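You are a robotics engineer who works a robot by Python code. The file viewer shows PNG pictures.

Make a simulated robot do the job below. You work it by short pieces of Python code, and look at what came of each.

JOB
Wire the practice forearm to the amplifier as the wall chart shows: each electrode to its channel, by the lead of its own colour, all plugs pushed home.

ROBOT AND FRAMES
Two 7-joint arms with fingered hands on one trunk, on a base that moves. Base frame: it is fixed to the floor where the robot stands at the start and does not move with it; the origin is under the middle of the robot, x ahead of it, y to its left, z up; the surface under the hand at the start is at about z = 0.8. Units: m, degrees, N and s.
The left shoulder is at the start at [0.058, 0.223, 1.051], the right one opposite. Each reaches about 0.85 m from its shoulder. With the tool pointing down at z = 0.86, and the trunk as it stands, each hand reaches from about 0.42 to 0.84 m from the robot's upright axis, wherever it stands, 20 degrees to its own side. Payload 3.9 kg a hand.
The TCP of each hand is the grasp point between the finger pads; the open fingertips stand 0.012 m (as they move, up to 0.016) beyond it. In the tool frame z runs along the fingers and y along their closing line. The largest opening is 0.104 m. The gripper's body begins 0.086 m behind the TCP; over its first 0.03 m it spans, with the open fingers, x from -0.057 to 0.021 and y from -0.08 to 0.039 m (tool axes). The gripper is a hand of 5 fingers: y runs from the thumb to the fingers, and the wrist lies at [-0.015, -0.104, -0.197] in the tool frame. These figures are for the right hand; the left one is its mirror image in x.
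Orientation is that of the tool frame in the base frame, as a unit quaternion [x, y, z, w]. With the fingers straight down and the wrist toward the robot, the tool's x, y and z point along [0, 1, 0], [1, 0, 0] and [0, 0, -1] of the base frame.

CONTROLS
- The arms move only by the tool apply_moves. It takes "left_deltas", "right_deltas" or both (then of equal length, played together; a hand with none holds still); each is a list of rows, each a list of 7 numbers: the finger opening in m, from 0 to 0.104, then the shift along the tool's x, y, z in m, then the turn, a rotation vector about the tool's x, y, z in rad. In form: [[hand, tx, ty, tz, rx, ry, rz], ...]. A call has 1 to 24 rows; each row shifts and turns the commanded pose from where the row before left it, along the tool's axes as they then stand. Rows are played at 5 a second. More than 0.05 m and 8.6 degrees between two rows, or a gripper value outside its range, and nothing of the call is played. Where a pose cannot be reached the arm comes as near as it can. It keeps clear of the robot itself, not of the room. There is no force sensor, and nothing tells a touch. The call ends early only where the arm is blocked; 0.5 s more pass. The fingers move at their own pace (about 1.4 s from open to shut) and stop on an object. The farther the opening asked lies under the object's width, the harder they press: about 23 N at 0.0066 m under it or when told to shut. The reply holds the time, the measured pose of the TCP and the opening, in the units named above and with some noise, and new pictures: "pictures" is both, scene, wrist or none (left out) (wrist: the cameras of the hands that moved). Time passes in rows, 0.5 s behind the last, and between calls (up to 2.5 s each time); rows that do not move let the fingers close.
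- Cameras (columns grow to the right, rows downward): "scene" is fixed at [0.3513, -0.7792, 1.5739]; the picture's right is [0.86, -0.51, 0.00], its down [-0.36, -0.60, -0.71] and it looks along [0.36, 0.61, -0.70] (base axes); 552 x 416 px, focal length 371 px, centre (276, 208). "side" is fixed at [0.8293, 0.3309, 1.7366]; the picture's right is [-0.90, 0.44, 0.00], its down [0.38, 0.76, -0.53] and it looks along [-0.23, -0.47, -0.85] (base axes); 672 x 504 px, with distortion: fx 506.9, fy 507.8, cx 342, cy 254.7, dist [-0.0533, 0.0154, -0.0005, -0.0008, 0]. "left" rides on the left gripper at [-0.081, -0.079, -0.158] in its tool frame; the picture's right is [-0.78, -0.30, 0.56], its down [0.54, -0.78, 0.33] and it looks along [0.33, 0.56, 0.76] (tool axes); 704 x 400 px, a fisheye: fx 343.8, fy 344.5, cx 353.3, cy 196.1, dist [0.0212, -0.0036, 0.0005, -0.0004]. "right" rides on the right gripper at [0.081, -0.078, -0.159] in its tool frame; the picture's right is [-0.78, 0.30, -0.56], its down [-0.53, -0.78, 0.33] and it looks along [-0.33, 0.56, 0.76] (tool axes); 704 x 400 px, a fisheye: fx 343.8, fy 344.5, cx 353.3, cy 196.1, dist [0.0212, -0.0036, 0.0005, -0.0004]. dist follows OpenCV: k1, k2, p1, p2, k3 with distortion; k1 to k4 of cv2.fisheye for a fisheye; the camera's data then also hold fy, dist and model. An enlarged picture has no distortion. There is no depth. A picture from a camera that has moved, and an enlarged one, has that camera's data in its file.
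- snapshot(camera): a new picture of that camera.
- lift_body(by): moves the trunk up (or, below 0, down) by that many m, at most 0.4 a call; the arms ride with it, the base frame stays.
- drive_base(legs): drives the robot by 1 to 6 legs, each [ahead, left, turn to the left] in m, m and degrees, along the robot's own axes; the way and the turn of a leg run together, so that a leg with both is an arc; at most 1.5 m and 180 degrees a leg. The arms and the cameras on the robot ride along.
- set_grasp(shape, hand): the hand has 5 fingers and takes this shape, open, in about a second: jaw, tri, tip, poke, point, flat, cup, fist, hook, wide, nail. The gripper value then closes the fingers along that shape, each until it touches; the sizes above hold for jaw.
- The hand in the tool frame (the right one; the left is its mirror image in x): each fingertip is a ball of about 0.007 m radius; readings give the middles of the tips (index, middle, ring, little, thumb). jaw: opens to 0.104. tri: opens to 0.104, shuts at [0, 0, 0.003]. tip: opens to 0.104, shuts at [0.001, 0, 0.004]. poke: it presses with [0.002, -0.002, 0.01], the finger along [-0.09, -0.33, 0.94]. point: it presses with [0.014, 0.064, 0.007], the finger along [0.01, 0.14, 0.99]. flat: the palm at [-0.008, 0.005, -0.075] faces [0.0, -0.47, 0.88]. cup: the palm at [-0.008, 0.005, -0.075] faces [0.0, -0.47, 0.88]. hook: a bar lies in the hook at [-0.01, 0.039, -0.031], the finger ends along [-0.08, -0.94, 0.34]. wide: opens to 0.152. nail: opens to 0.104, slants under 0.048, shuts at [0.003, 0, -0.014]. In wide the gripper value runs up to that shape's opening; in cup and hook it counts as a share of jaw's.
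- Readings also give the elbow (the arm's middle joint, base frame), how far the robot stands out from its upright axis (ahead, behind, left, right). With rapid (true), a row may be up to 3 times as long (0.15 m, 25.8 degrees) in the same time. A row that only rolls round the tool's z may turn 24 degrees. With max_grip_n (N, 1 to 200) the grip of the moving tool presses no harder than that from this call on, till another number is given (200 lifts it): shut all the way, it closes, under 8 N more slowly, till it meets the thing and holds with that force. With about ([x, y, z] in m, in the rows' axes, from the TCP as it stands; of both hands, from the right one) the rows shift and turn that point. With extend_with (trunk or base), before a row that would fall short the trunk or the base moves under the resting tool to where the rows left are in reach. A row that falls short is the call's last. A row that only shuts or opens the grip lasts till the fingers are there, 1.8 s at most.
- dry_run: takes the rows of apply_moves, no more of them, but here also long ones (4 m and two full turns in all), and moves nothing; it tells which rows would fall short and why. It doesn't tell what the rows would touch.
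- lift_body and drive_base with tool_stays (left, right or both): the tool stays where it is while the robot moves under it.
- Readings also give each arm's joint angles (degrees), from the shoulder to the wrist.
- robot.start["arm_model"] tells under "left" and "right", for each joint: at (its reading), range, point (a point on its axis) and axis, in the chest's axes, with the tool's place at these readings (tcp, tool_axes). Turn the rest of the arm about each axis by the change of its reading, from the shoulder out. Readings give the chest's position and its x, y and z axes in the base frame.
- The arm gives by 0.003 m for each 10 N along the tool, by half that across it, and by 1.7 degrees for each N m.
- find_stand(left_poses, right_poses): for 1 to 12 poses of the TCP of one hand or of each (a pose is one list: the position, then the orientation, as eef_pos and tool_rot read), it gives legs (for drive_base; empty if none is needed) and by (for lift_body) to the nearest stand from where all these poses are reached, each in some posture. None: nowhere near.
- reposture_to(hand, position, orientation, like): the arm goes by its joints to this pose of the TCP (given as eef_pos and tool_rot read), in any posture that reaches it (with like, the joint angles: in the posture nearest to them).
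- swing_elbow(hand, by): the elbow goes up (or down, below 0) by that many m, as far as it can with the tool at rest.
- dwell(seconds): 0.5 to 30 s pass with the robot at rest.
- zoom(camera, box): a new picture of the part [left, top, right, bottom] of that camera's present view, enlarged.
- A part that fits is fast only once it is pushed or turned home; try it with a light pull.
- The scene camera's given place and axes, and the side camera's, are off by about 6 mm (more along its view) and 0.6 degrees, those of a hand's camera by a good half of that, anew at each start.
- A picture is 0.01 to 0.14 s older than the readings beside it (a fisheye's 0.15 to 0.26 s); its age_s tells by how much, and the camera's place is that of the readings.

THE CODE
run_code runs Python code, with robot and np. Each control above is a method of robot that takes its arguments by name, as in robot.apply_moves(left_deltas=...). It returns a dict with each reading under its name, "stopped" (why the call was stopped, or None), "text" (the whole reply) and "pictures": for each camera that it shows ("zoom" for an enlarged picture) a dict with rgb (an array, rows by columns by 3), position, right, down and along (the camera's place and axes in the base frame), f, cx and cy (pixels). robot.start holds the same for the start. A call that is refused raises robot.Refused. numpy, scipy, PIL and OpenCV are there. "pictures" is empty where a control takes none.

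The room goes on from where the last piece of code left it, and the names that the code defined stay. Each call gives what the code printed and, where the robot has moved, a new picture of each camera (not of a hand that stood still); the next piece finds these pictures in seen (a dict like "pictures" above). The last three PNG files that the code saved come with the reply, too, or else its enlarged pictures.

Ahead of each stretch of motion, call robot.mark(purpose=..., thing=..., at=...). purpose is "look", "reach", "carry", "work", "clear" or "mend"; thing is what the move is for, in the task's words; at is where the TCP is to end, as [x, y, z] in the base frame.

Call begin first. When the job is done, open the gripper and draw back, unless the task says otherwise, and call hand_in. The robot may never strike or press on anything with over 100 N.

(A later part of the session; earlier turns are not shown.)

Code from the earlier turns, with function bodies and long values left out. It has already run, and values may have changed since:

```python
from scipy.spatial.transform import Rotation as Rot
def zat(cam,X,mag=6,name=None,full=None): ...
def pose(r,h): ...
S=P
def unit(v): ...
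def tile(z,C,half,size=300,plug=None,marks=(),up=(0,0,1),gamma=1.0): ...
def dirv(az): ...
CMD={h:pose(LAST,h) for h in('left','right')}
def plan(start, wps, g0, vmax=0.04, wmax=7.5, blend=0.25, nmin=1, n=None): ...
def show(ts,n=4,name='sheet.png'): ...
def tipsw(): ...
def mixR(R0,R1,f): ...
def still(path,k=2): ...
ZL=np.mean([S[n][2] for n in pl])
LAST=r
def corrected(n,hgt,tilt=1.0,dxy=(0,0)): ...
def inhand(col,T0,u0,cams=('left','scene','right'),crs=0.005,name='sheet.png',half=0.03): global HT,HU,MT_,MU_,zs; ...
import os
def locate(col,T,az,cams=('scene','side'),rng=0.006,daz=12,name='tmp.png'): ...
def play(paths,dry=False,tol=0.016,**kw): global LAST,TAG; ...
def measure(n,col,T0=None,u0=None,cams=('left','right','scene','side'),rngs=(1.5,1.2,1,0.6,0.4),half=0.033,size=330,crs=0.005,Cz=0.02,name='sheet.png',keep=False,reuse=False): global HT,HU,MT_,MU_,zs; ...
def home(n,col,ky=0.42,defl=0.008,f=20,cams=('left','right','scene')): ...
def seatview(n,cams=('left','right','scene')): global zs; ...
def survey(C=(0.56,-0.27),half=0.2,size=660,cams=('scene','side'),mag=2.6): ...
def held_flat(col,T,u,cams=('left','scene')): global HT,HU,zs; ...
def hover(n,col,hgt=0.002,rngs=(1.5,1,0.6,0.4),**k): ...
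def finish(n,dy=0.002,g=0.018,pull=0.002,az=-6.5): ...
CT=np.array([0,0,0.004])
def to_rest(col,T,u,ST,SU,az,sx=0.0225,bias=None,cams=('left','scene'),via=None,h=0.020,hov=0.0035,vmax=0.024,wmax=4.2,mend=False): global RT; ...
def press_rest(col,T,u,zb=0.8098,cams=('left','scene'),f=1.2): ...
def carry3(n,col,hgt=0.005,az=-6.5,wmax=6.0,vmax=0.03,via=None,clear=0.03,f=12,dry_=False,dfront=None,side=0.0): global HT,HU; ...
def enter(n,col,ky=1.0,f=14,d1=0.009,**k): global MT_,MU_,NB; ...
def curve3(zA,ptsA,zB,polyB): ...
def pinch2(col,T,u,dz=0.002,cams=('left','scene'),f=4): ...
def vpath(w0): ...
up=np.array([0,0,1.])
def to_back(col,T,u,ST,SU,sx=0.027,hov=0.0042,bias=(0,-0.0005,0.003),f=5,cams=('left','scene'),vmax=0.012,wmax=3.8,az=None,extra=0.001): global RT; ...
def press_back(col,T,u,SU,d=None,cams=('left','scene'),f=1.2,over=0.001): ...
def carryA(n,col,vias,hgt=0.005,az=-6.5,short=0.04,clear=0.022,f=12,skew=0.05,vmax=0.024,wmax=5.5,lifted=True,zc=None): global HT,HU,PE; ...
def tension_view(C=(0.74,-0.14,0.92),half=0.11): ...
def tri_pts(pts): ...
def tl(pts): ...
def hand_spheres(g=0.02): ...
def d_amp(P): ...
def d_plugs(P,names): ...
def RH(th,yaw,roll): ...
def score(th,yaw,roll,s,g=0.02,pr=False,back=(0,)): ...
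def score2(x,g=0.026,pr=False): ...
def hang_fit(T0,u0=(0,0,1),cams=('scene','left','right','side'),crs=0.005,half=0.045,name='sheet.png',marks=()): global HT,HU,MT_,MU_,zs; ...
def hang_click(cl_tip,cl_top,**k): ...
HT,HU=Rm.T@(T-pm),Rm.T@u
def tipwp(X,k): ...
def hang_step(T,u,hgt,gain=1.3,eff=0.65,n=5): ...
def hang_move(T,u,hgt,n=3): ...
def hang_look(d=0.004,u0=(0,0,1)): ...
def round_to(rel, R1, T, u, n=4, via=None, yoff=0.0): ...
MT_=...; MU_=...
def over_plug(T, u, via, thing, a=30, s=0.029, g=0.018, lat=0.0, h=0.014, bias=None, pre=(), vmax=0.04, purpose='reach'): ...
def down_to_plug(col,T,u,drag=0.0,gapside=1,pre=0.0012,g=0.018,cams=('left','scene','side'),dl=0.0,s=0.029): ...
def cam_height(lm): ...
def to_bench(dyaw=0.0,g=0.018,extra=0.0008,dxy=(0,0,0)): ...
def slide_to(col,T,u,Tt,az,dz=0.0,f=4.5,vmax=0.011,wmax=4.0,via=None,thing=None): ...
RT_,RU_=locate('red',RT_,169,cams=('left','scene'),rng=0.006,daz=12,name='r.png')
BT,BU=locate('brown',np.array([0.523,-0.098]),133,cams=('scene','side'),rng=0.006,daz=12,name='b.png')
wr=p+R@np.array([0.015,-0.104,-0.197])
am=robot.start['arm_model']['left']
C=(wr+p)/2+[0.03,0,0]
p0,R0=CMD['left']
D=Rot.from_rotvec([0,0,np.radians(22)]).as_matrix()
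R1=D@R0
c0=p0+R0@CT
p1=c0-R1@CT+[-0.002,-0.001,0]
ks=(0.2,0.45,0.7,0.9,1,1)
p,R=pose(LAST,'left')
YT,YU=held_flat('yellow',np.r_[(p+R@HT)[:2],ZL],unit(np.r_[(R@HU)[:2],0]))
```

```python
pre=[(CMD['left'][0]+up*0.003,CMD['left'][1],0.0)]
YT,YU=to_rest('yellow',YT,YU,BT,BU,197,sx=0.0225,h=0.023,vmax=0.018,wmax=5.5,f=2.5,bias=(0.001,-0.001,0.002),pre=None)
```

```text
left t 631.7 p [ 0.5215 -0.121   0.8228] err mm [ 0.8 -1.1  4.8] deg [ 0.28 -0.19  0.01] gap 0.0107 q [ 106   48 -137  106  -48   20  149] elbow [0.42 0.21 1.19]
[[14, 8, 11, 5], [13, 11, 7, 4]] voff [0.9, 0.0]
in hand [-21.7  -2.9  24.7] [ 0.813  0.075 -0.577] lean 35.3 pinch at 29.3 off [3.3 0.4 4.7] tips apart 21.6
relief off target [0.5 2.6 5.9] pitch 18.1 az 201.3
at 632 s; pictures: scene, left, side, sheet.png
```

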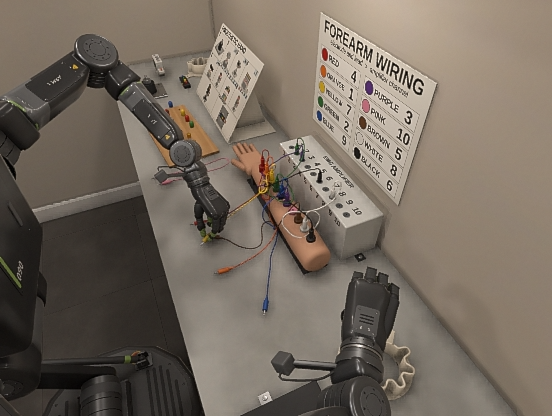

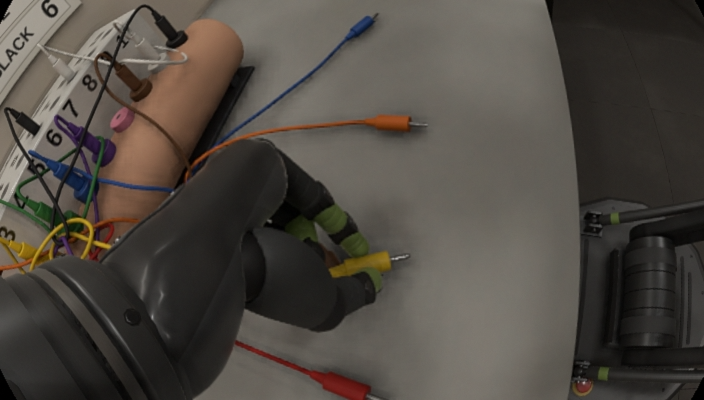

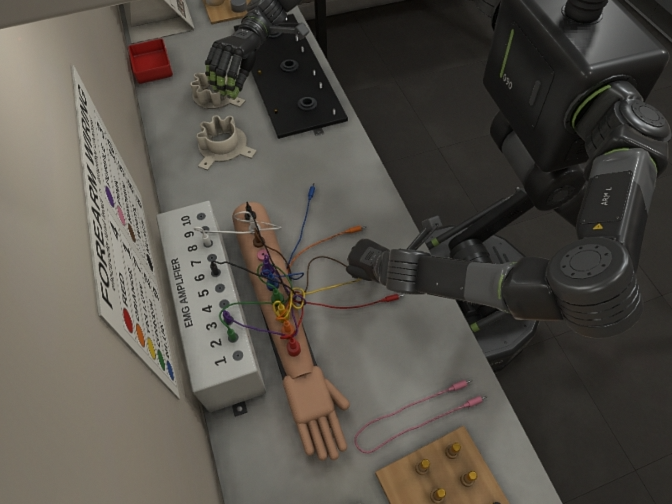

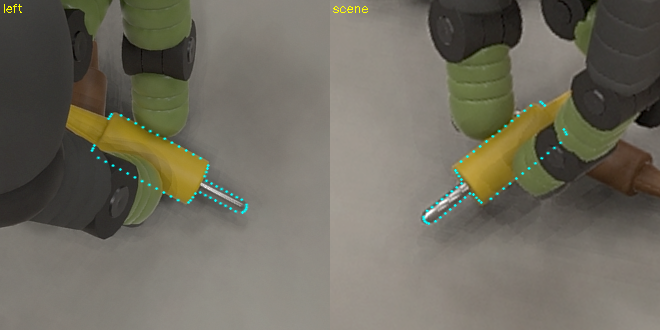

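```python
YT,YU=press_rest('yellow',YT,YU,zb=0.8093)
```

```text
down 11.8
left t 633.1 p [ 0.5221 -0.1227  0.8116] err mm [ 1.7 -1.   5.3] deg [ 0.28 -0.19  0.01] gap 0.008 q [ 104   48 -137  105  -48   19  148] elbow [0.42 0.21 1.19]
[-0.0006, 0.0108, 0.004] [0.0004, -0.0131, 0.0025] z [0.8078 0.8093]
[[17, 10, 12, 3], [17, 5, 3, 2]] voff [0.8, 0.0]
in hand [-23.2  -5.4  17.6] [ 0.852  0.15  -0.502] lean 30.5 pinch at 27.5 off [ 0.3 -0.1  0.5] tips apart 24.0
pitch 13.0, heights [4.9, 8.4, 12.1]
at 634 s; pictures: scene, left, side, sheet.png
```

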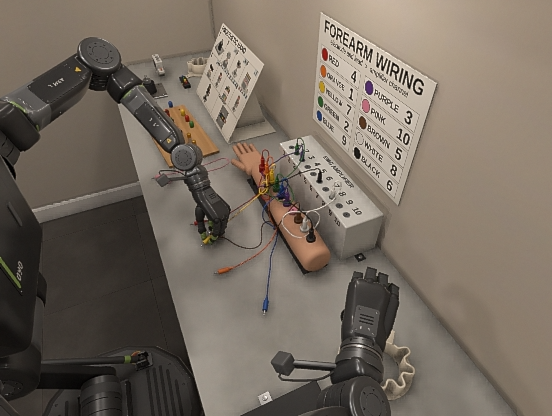

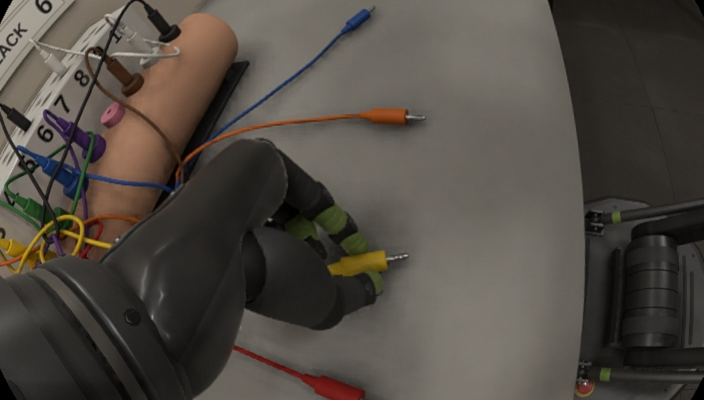

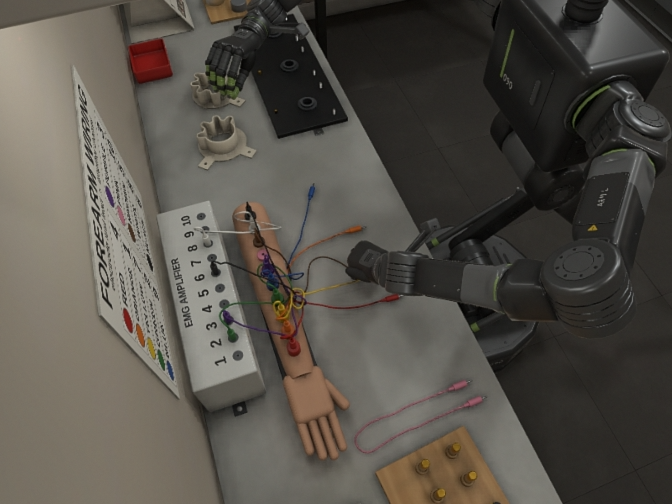

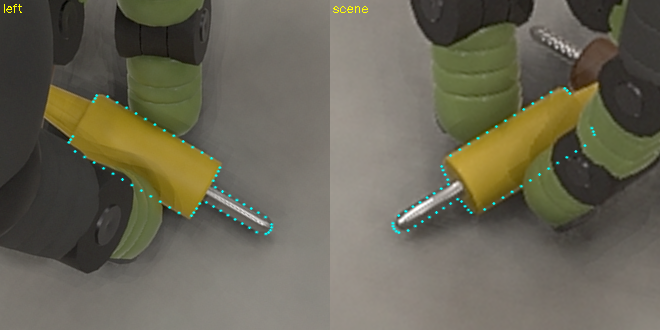

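```python
C=S[7]+[-0.05,0.02,0.0]
show([tile(zat(c,C,3.0),C,0.13,660,gamma=0.8) for c in ('scene','side','right')],2)
r=carry3(7,'yellow',clear=0.035,dry_=True)
```

```text
DRY 26 every row is in reach
left fingertips at the last pose, as now bent (base frame): [[0.824, -0.232, 0.964], [0.784, -0.211, 0.999], [0.786, -0.207, 1.017], [0.787, -0.206, 1.03], [0.826, -0.208, 0.965]]
at 634 s; pictures: scene, side, sheet.png
```

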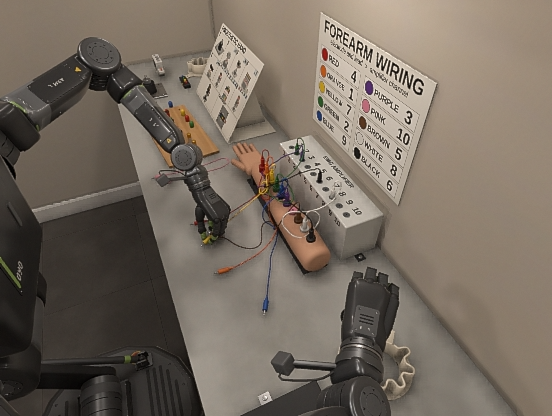

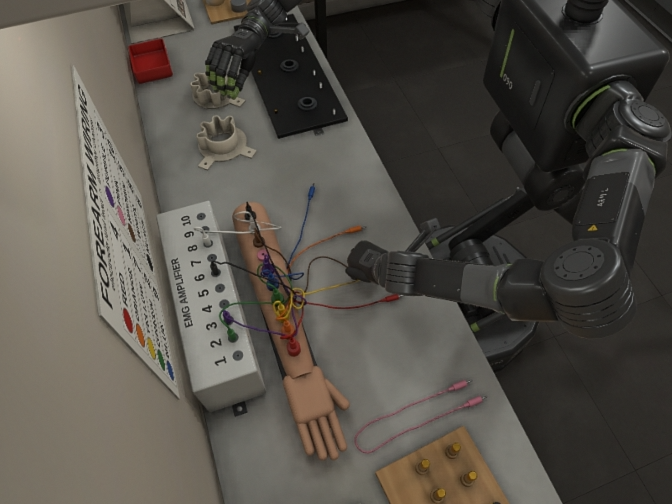

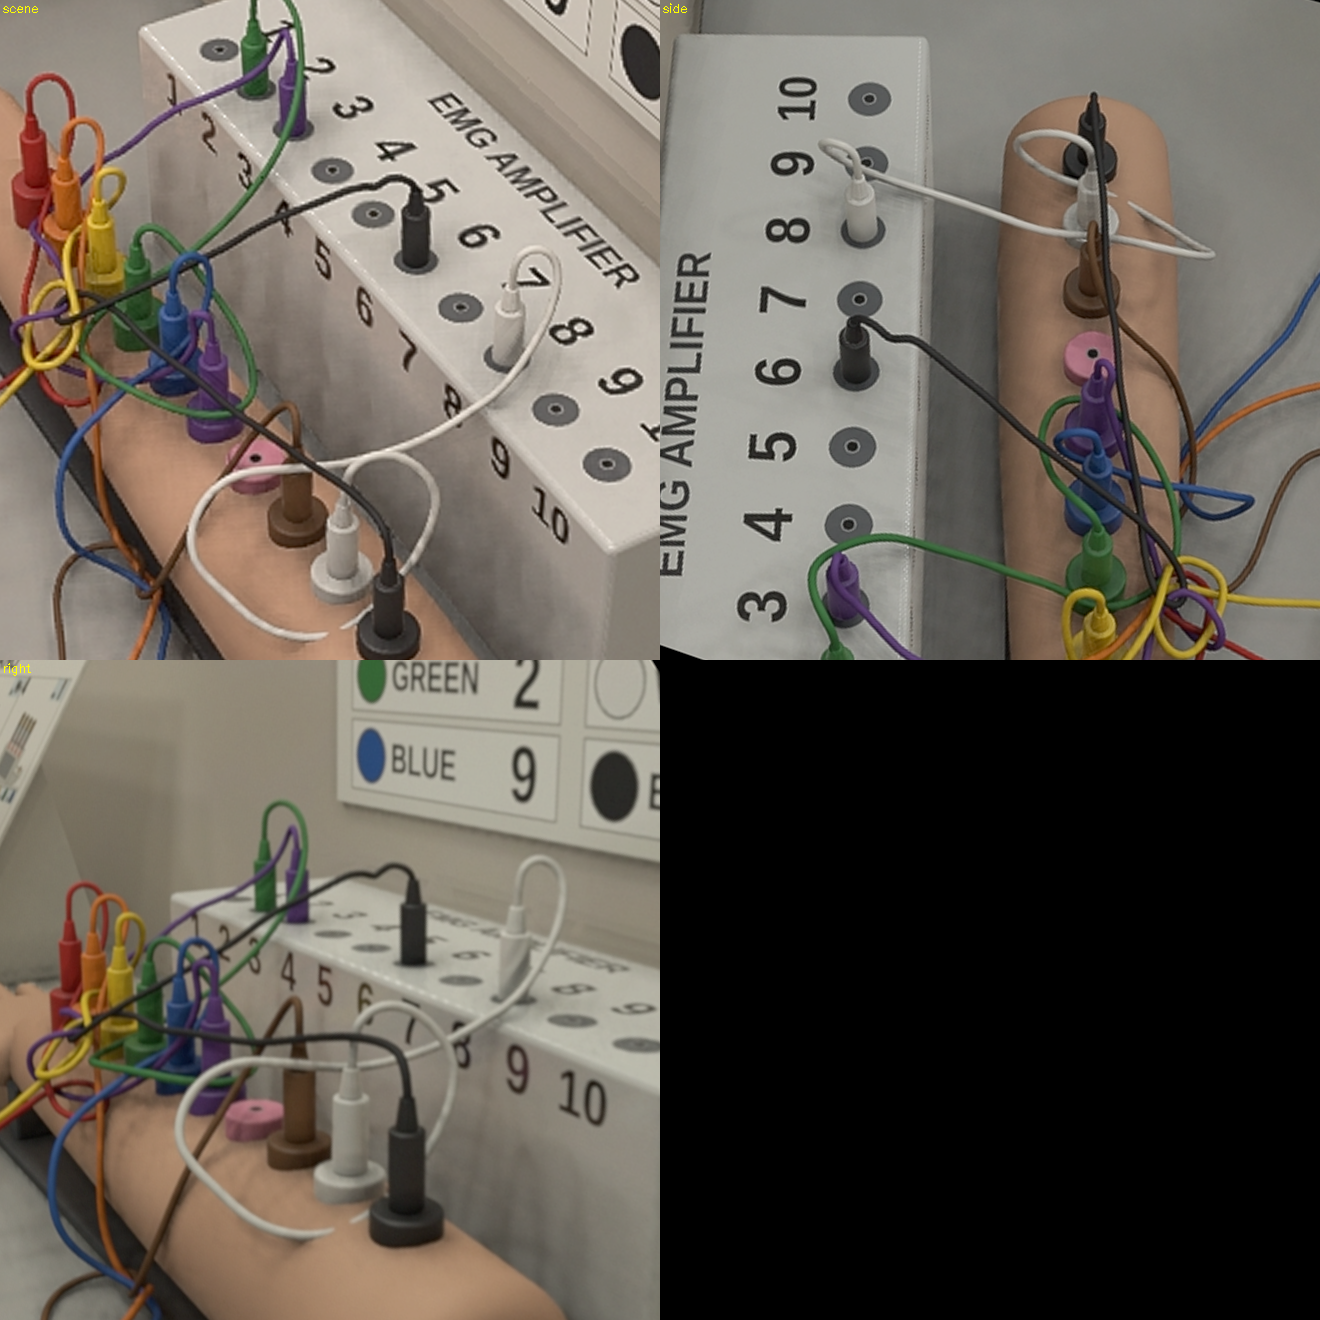

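```python
p0,R0=CMD['left']; fw_=dirv(-6.5)
front=S[7]-fw_*0.15+[0,0.012,0.068]; m=p0+(front-p0)*0.4; m[2]=p0[2]+0.014+(front[2]-p0[2]-0.014)*0.65
carryA(7,'yellow',[(m,0.45),(front,1.0)],short=0.035,clear=0.026,lifted=False,vmax=0.028,wmax=6)
p,R=pose(LAST,'left'); YT,YU=inhand('yellow',p+R@HT,R@HU,cams=('left','scene','right'),crs=0.005,name='in.png')
C=S[7]+[-0.07,0.04,0.0]
show([tile(zat(c,C,3.0),C,0.13,660,gamma=0.8) for c in ('scene','right')],2)
```

```text
DRY 24 every row is in reach
left fingertips at the last pose, as now bent (base frame): [[0.824, -0.232, 0.934], [0.784, -0.211, 0.968], [0.786, -0.207, 0.986], [0.787, -0.206, 0.999], [0.826, -0.208, 0.934]]
left t 641.5 p [ 0.7868 -0.2176  0.9911] err mm [-0.1 -1.7  3.6] deg [ 0.32 -0.29 -0.11] gap 0.0077 q [  54   23  -35   85 -127   48  105] elbow [0.42 0.09 0.98]
22 [-0.0006, 0.0108, 0.004] [-0.0005, -0.0106, 0.0031]
[[14, 16, 12, 5], [4, 4, 4, 0], [6, 16, 8, 5]] voff [0.8, 0.0, 1.0]
in hand [-23.   -1.2  19.9] [ 0.844  0.061 -0.533] lean 32.2 pinch at 27.8 off [1.  0.4 1.6] tips apart 21.4
at 642 s; pictures: scene, left, side, in.png, sheet.png
```

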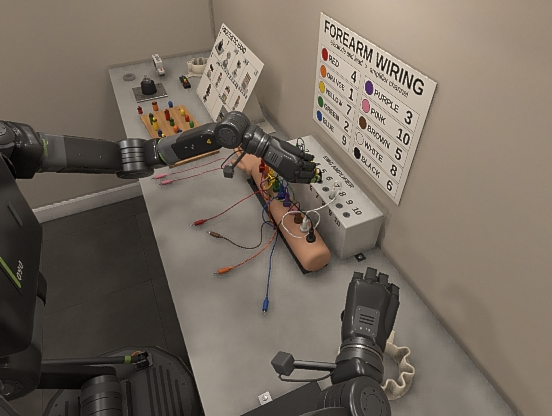

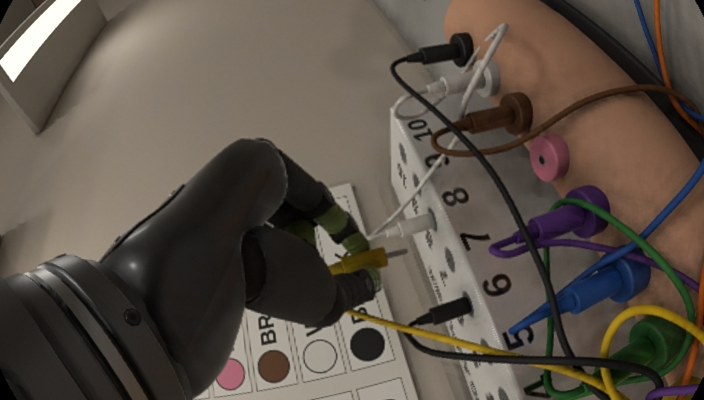

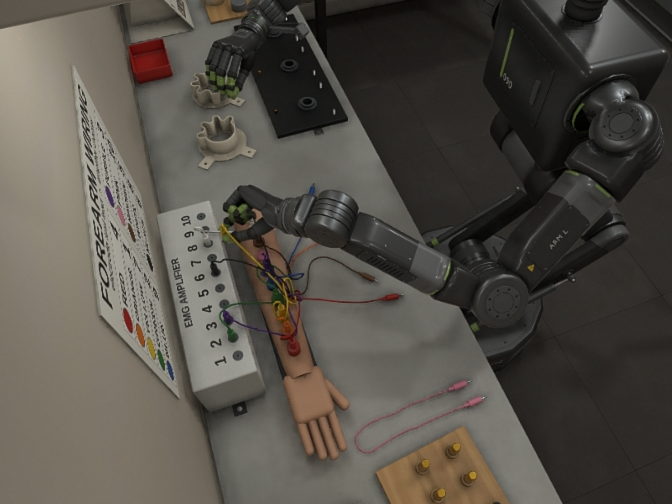

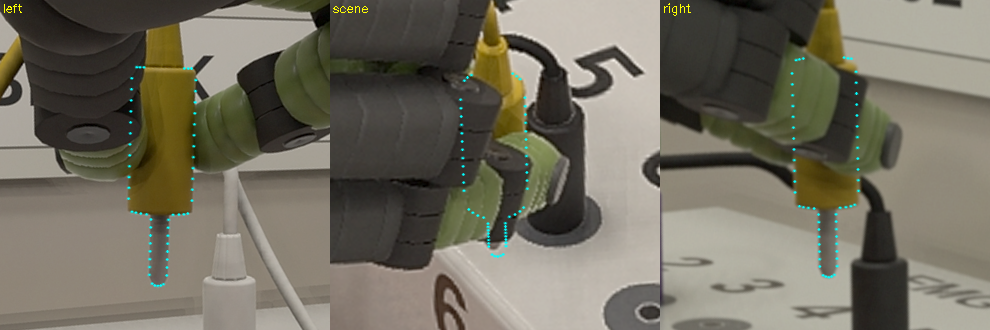

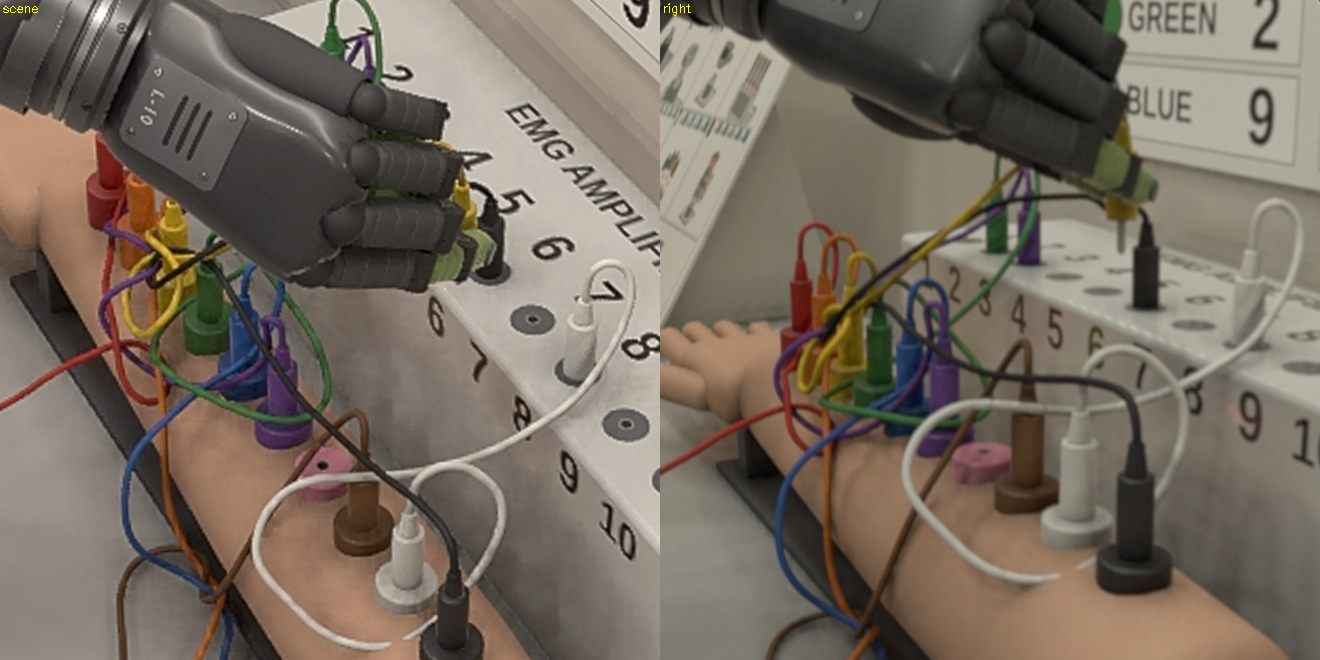

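```python
print('tip-hole',((MT_-S[7])*1000).round(1),np.degrees(MU_[:2]).round(1))
p1,R1=corrected(7,0.004,tilt=0.8); p0,R0=CMD['left']
play({'left':still(plan((p0,R0),[(p0+(p1-p0)*[0.65,0.65,0.35],mixR(R0,R1,0.6)),(p1,R1)],0.0,vmax=0.016,wmax=5),1)},hold=True)
T,u=measure(7,'yellow',crs=0.003)
```

```text
tip-hole [-35.4   2.5  31.8] [-2.2 -0.7]
left t 643.0 p [ 0.8232 -0.22    0.964 ] err mm [ 0.  -1.8  4.3] deg [ 0.52 -0.46 -0.13] gap 0.0088 q [  57   20  -36   72 -120   44   95] elbow [0.43 0.07 0.99]
L [-0.5 -1.3  0.5] 0.39 0.29  | R [-0.6  0.6  0. ] 0.34 0.29  | 
inliers [[13, 16, 9, 5], [6, 15, 9, 5], [3, 9, 0, 1], [12, 3, 5, 1]] voff [0.06, 0.25, 0.02, 0.06]
in hand lean 34.1 skew -0.1 pinch at 27.9 out -0.3 | TIP-HOLE mm [ 0.29 -0.2   6.03] tilt deg [-2.1  3.4] tool-CMD [-1.5 -0.9  4.5]
at 647 s; pictures: scene, left, side, sheet.png
```

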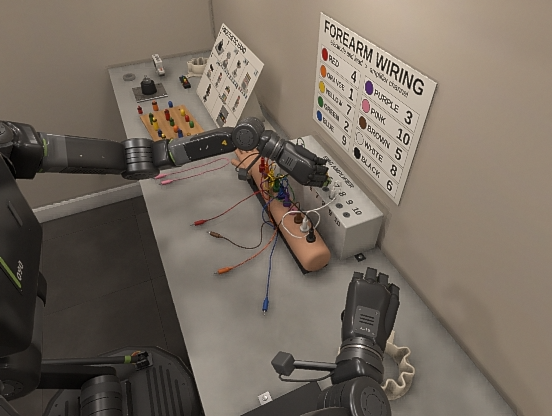

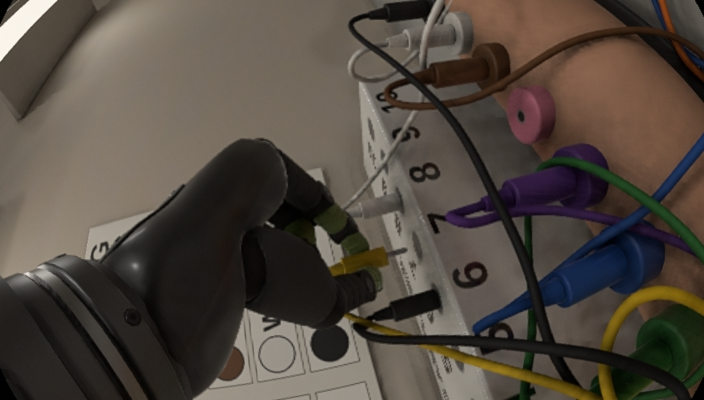

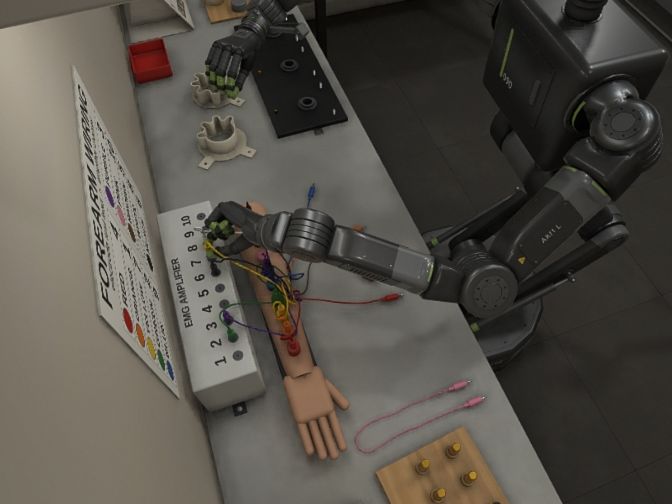

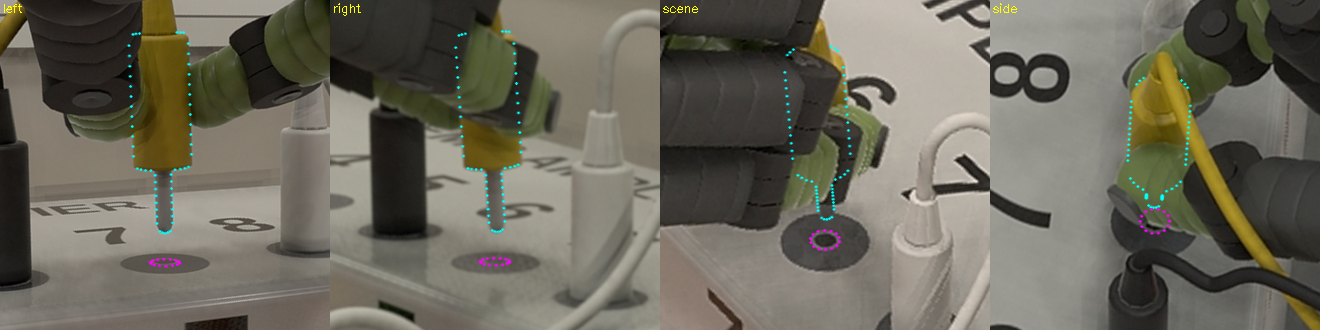

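```python
pm,_=pose(LAST,'left'); CMD['left']=(pm-[0,0,0.0004],CMD['left'][1])
T,u=hover(7,'yellow',hgt=0.0015)
```

```text
left t 651.6 p [ 0.8238 -0.2207  0.96  ] err mm [-0.2  0.9  0.9] deg [ 0.51 -0.35  0.01] gap 0.0088 q [  59   19  -37   70 -122   48   97] elbow [0.44 0.06 1.  ]
L [-0.7 -0.6 -1.4] 0.35 0.24  | R [-0.3  0.2 -0.1] 0.31 0.26  | 
inliers [[12, 16, 9, 5], [7, 15, 9, 5], [0, 8, 0, 2], [10, 0, 4, 2]] voff [0.06, 0.31, 0.02, 0.05]
in hand lean 37.3 skew -0.7 pinch at 28.0 out -0.1 | TIP-HOLE mm [1.84 0.05 1.24] tilt deg [-2.8  1. ] tool-CMD [-1.2  1.5  0.5]
at 652 s; pictures: scene, left, side, sheet.png
```

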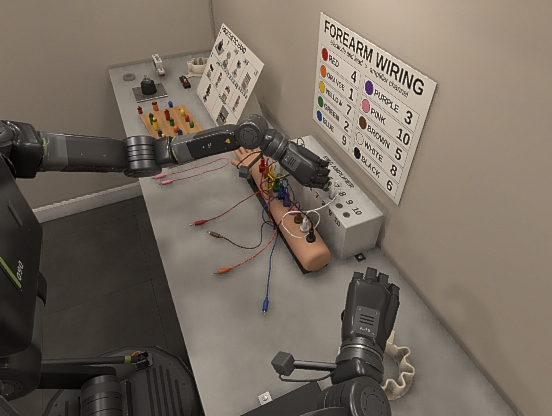

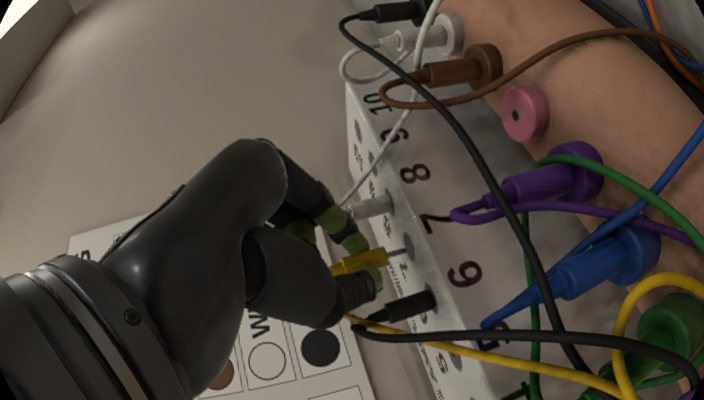

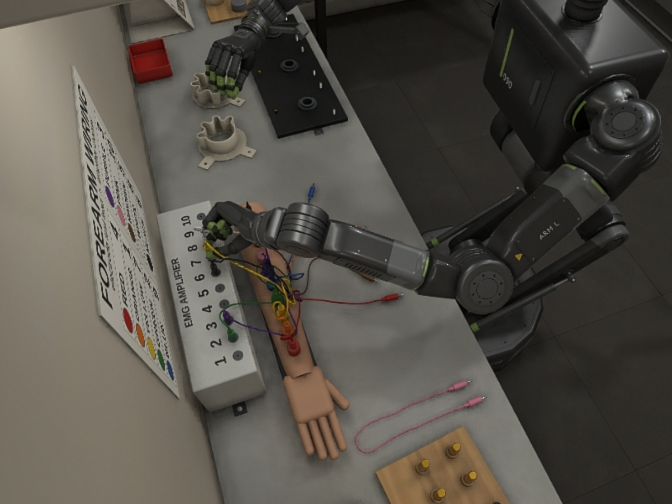

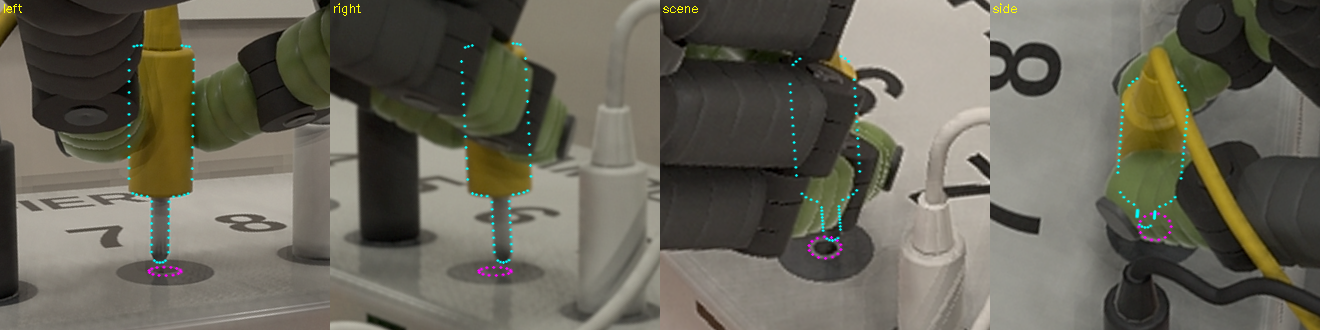

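```python
MT_=MT_+[0.0008,0.0002,0]; MU_=unit(MU_+[-0.02,0,0])
ok=enter(7,'yellow',f=16); print(ok)
```

```text
left t 654.0 p [ 0.8242 -0.2208  0.9511] err mm [1.4 0.2 2. ] deg [ 0.45 -0.35 -0.01] gap 0.0074 q [  60   18  -37   68 -121   50   97] elbow [0.45 0.06 1.  ]
[-0.0011  0.0104  0.0042] [-0.0012 -0.0109  0.003 ] apart 21.3
L [-0.7 -0.7 -1.2] 0.23 0.20  | R [-0.2  0.2 -0.1] 0.29 0.26  | 
inliers [[13, 13, 9, 0], [5, 15, 8, 1], [1, 8, 0, 0], [10, 2, 2, 2]] voff [0.06, 0.2, 0.05, 0.06]
in hand lean 37.2 skew -2.1 pinch at 27.3 out -0.2 | TIP-HOLE mm [ 0.01 -0.03 -6.7 ] tilt deg [0.1 1.7] tool-CMD [-0.3  1.   2.1]
True
at 654 s; pictures: scene, left, side, in.png
```

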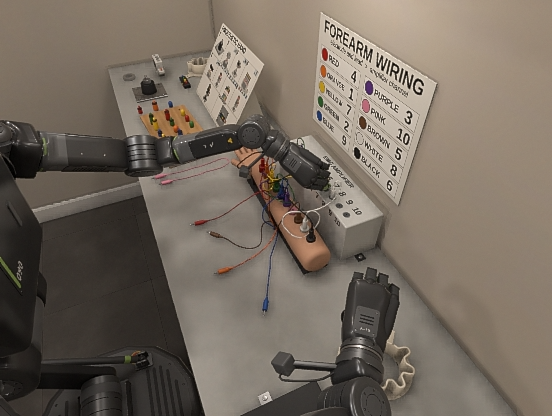

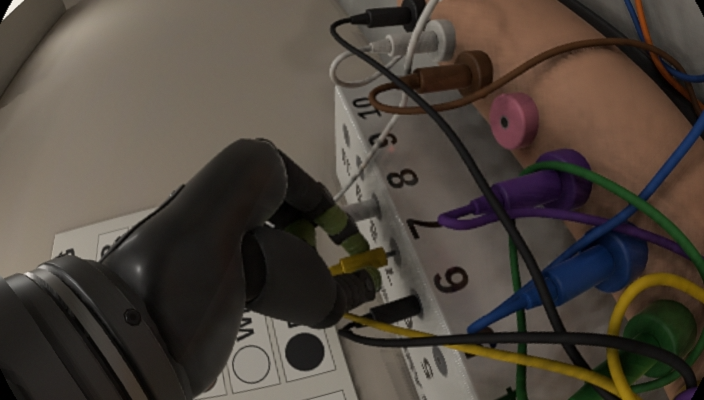

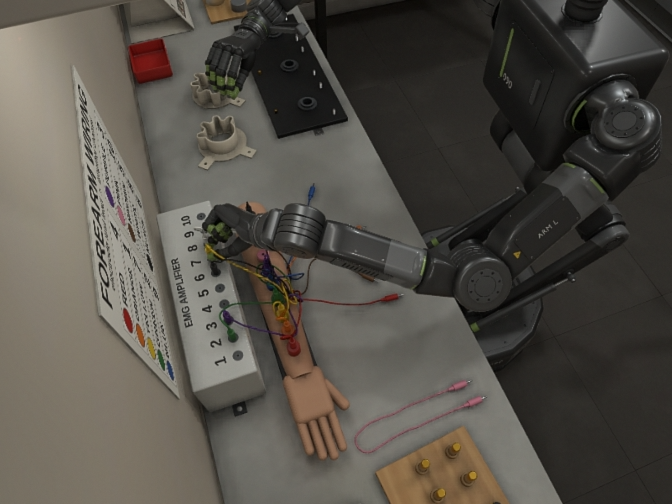

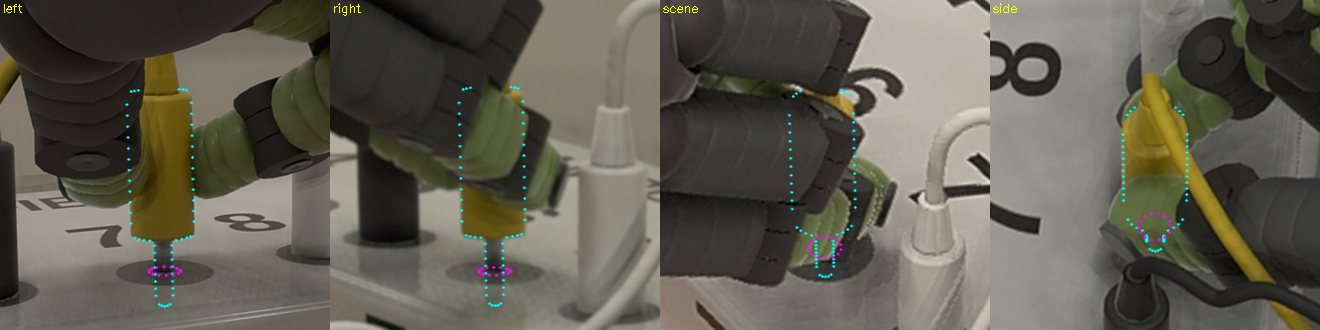

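```python
MU_=unit(MU_*[0.7,0.7,1]); home(7,'yellow',defl=0.0105)
```

```text
left t 655.6 p [ 0.8223 -0.2197  0.9424] err mm [-0.5 -2.1 10.9] deg [-0.06 -1.09 -0.11] gap 0.0063 q [  59   18  -37   67 -120   48   95] elbow [0.44 0.06 1.  ]
D 17.6 [-0.0011, 0.0112, 0.0036] [0.0012, -0.0091, 0.0027]
at 656 s; pictures: scene, left, side, sheet.png
```

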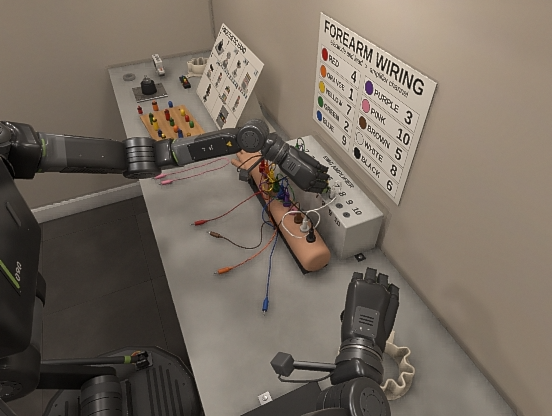

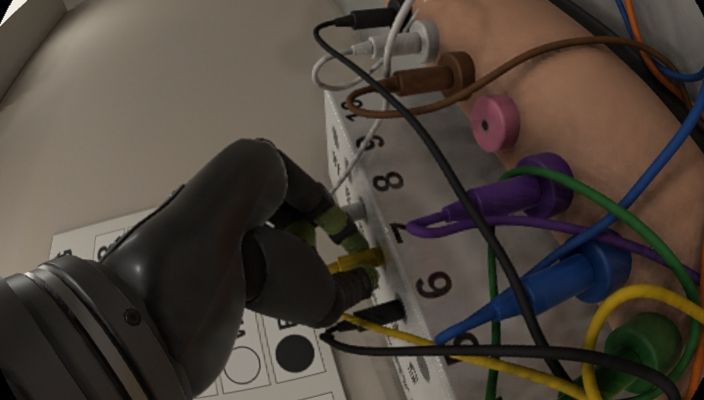

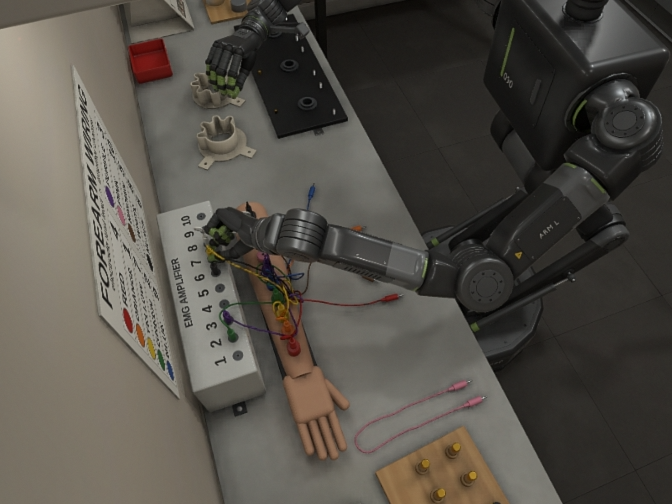

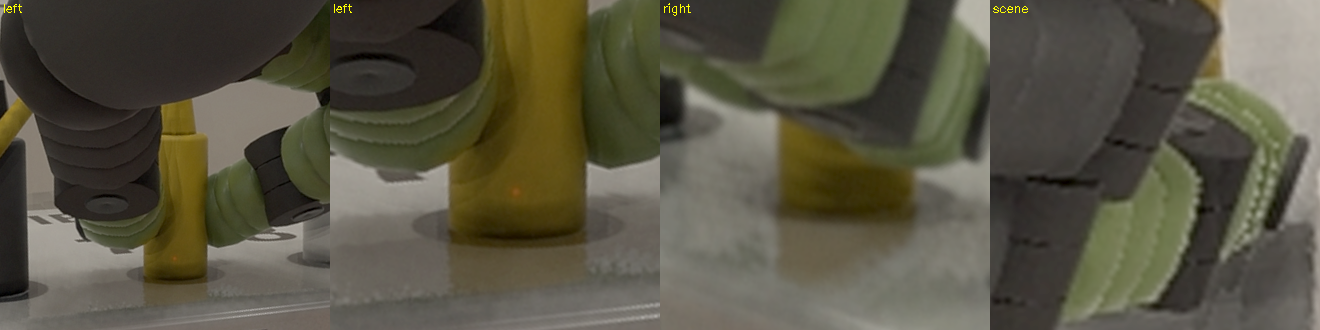

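```python
RT_,RU_=locate('red',RT_,168,cams=('scene','side'),rng=0.006,daz=12,name='r.png')
BT,BU=locate('brown',BT,131,cams=('scene','side'),rng=0.008,daz=16,name='b.png')
survey(np.array([0.60,-0.10,0.805]),0.14)
```

```text
lying red tip [ 0.4986 -0.0428  0.8052] az 167.7 score 1.63 [[12, 14, 9, 3], [13, 12, 9, 5]] [0.2, 0.2]
lying brown tip [ 0.5288 -0.0902  0.8053] az 125.8 score 1.33 [[24, 5, 9, 5], [1, 9, 2, 5]] [0.0, 0.0]
at 656 s; pictures: r.png, b.png, sheet.png
```

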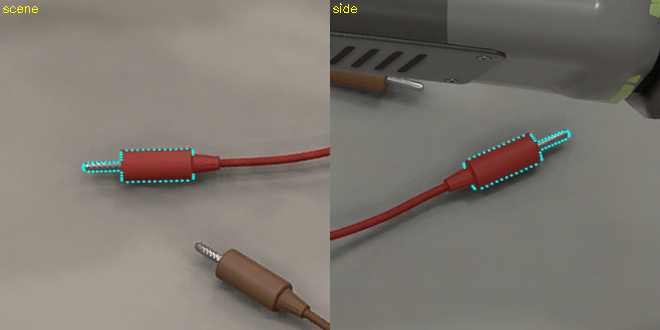

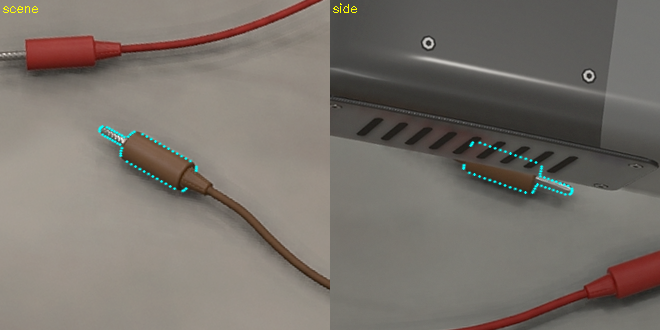

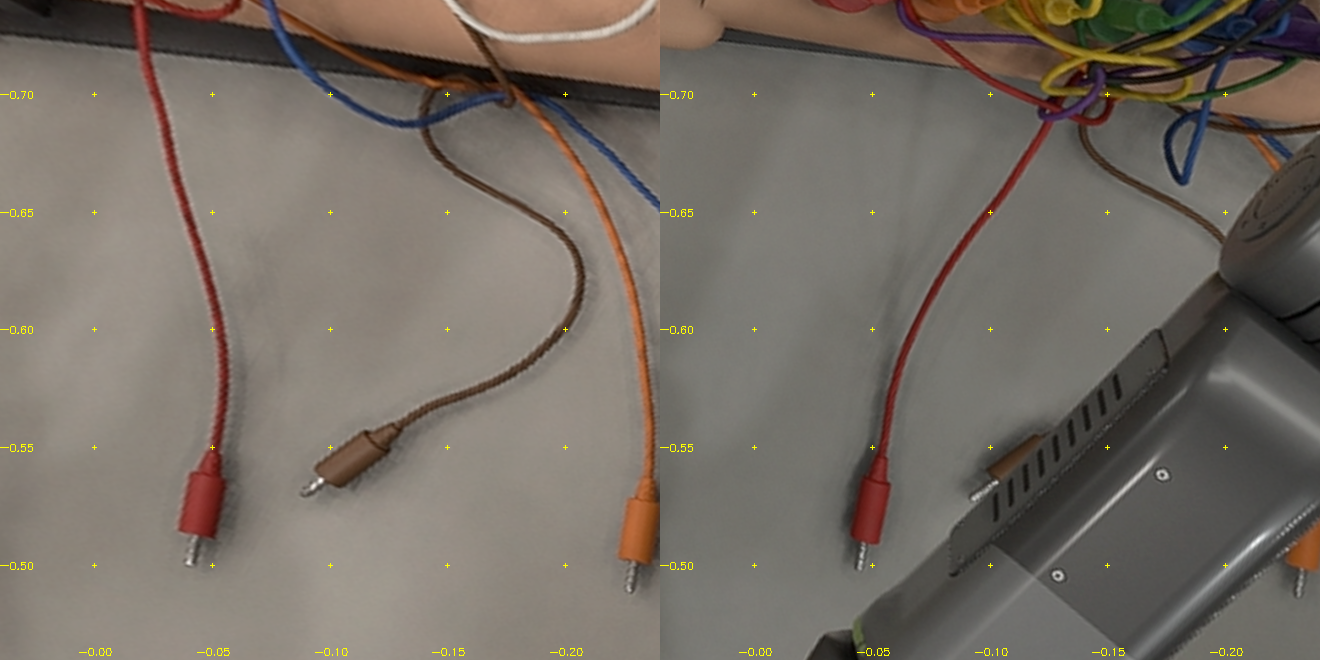

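```python
w0=finish(7)
seatview(7,cams=('left','right'))
os.rename('sheet.png','seat.png')
over_plug(RT_,RU_,[(w0[0],w0[1]),((0.715,-0.175,0.985),0.12),((0.59,-0.09,0.925),0.68)],'red plug',a=31,bias=(0,0,0.001))
```

```text
left t 657.3 p [ 0.8244 -0.2175  0.9417] err mm [ 1.6  2.1 -0.1] deg [ 0.55 -0.35  0.04] gap 0.0204 q [  59   19  -38   68 -121   49   96] elbow [0.44 0.06 1.  ]
DRY 17 every row is in reach
left fingertips at the last pose, as now bent (base frame): [[0.525, -0.064, 0.802], [0.563, -0.053, 0.844], [0.58, -0.054, 0.842], [0.593, -0.056, 0.842], [0.532, -0.031, 0.805]]
left t 661.4 p [ 0.5315 -0.0483  0.8245] err mm [2.4 1.8 0. ] deg [ 0.28 -0.15  0.06] gap 0.0176 q [ 51  38 -48  73 -81 103 127] elbow [0.4  0.16 0.99]
tips [0.8205 0.8226] lateral [ 14.9 -18.9] along [31.9 32.4]
at 661 s; pictures: scene, left, side, seat.png
```

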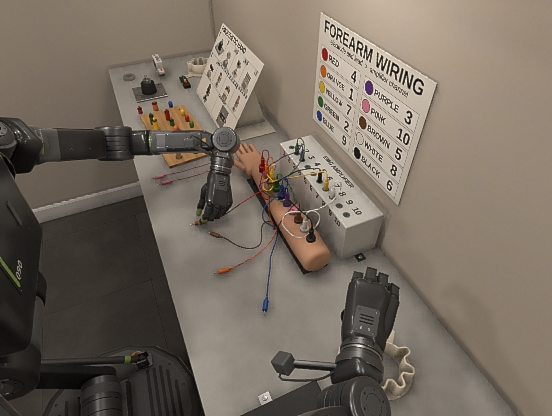

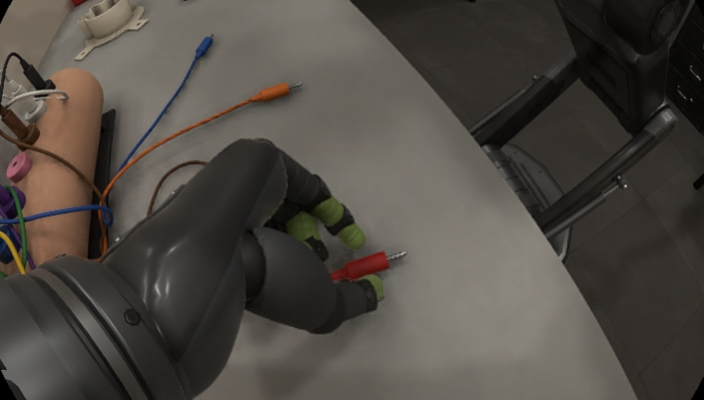

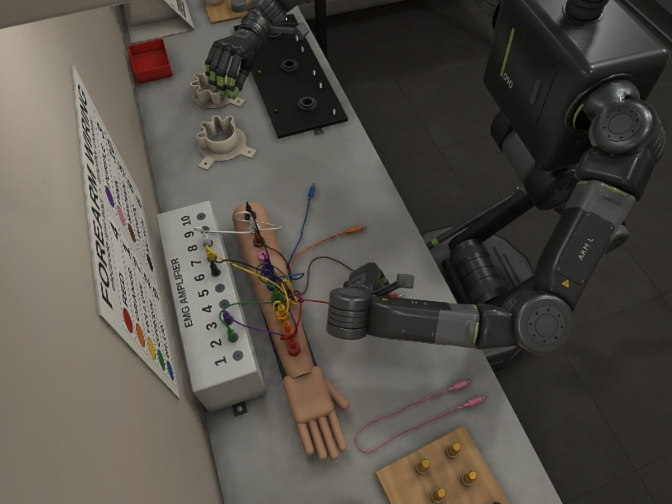

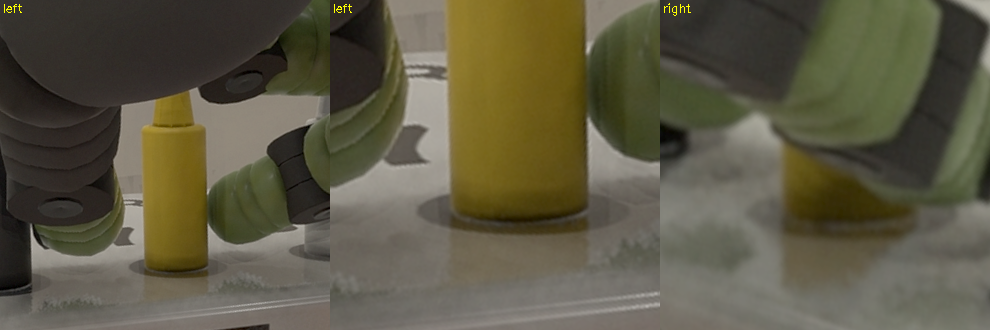

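```python
RT_,RU_=down_to_plug('red',RT_,RU_,cams=('left','scene'),pre=0.0015)
```

```text
left t 662.5 p [ 0.527  -0.0504  0.8127] err mm [1.4 1.  2.8] deg [ 0.17 -0.14  0.09] gap 0.0176 q [ 50  38 -48  73 -82 102 126] elbow [0.39 0.17 0.99]
[-0.0013, 0.015, 0.0047] [0.0007, -0.0172, 0.0029] [0.8085 0.8108]
lying red tip [ 0.4987 -0.043   0.8053] az 167.4 score 1.34 [[22, 7, 9, 3], [10, 12, 8, 2]] [1.4, 0.1]
lateral [ 16.  -16.1] along [25.8 28.3]
at 663 s; pictures: scene, left, side, sheet.png
```

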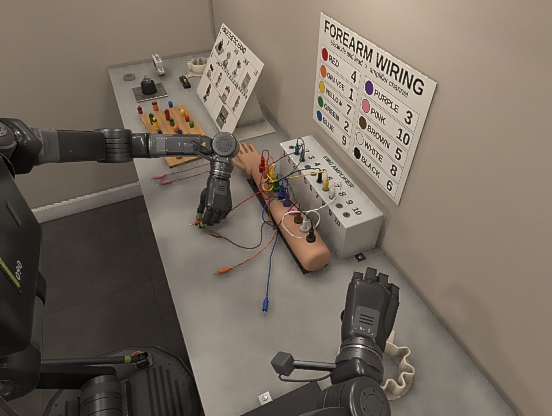

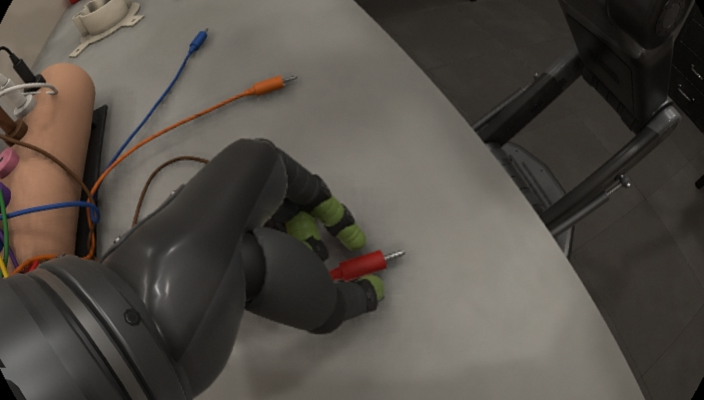

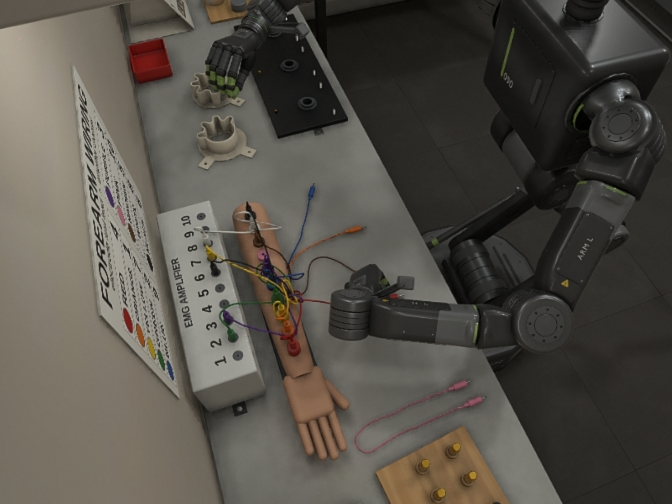

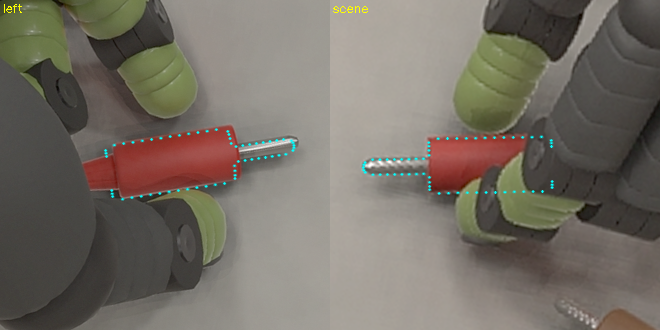

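```python
def pinch3(col,T,u,s=0.0295,dz=0.002,cams=('left','scene'),f=3.0):
    p0,R0=CMD['left']; uh=unit(np.r_[u[:2],0]); ds=np.clip(s-((tipsw().mean(0)-T)@uh),-0.004,0.004); p=p0+uh*ds+[0,0.0003,-dz]
    play({'left':[(p+up*dz,R0,0.015),(p,R0,0.009),(p,R0,0.0),(p,R0,0.0)]},max_grip_n=f)
    print(LAST['left_fingertips'][0],LAST['left_fingertips'][4])
    return held_flat(col,T,u,cams)
RT_,RU_=pinch3('red',RT_,RU_)
```

```text
left t 663.7 p [ 0.5293 -0.0518  0.8106] err mm [ 1.3 -0.2  2.7] deg [-0.   -0.11 -0.1 ] gap 0.018 q [ 50  37 -48  72 -82 102 126] elbow [0.4  0.16 0.99]
[-0.0004, 0.0118, 0.0024] [-0.0011, -0.0122, 0.0022]
[[15, 6, 12, 4], [10, 14, 8, 2]] T [ 0.4994 -0.044   0.8053] az 165.6 pinch at 28.8 off [1.8 0.2 3. ] apart 24.0 z [0.8081 0.8099]
at 664 s; pictures: scene, side, sheet.png
```

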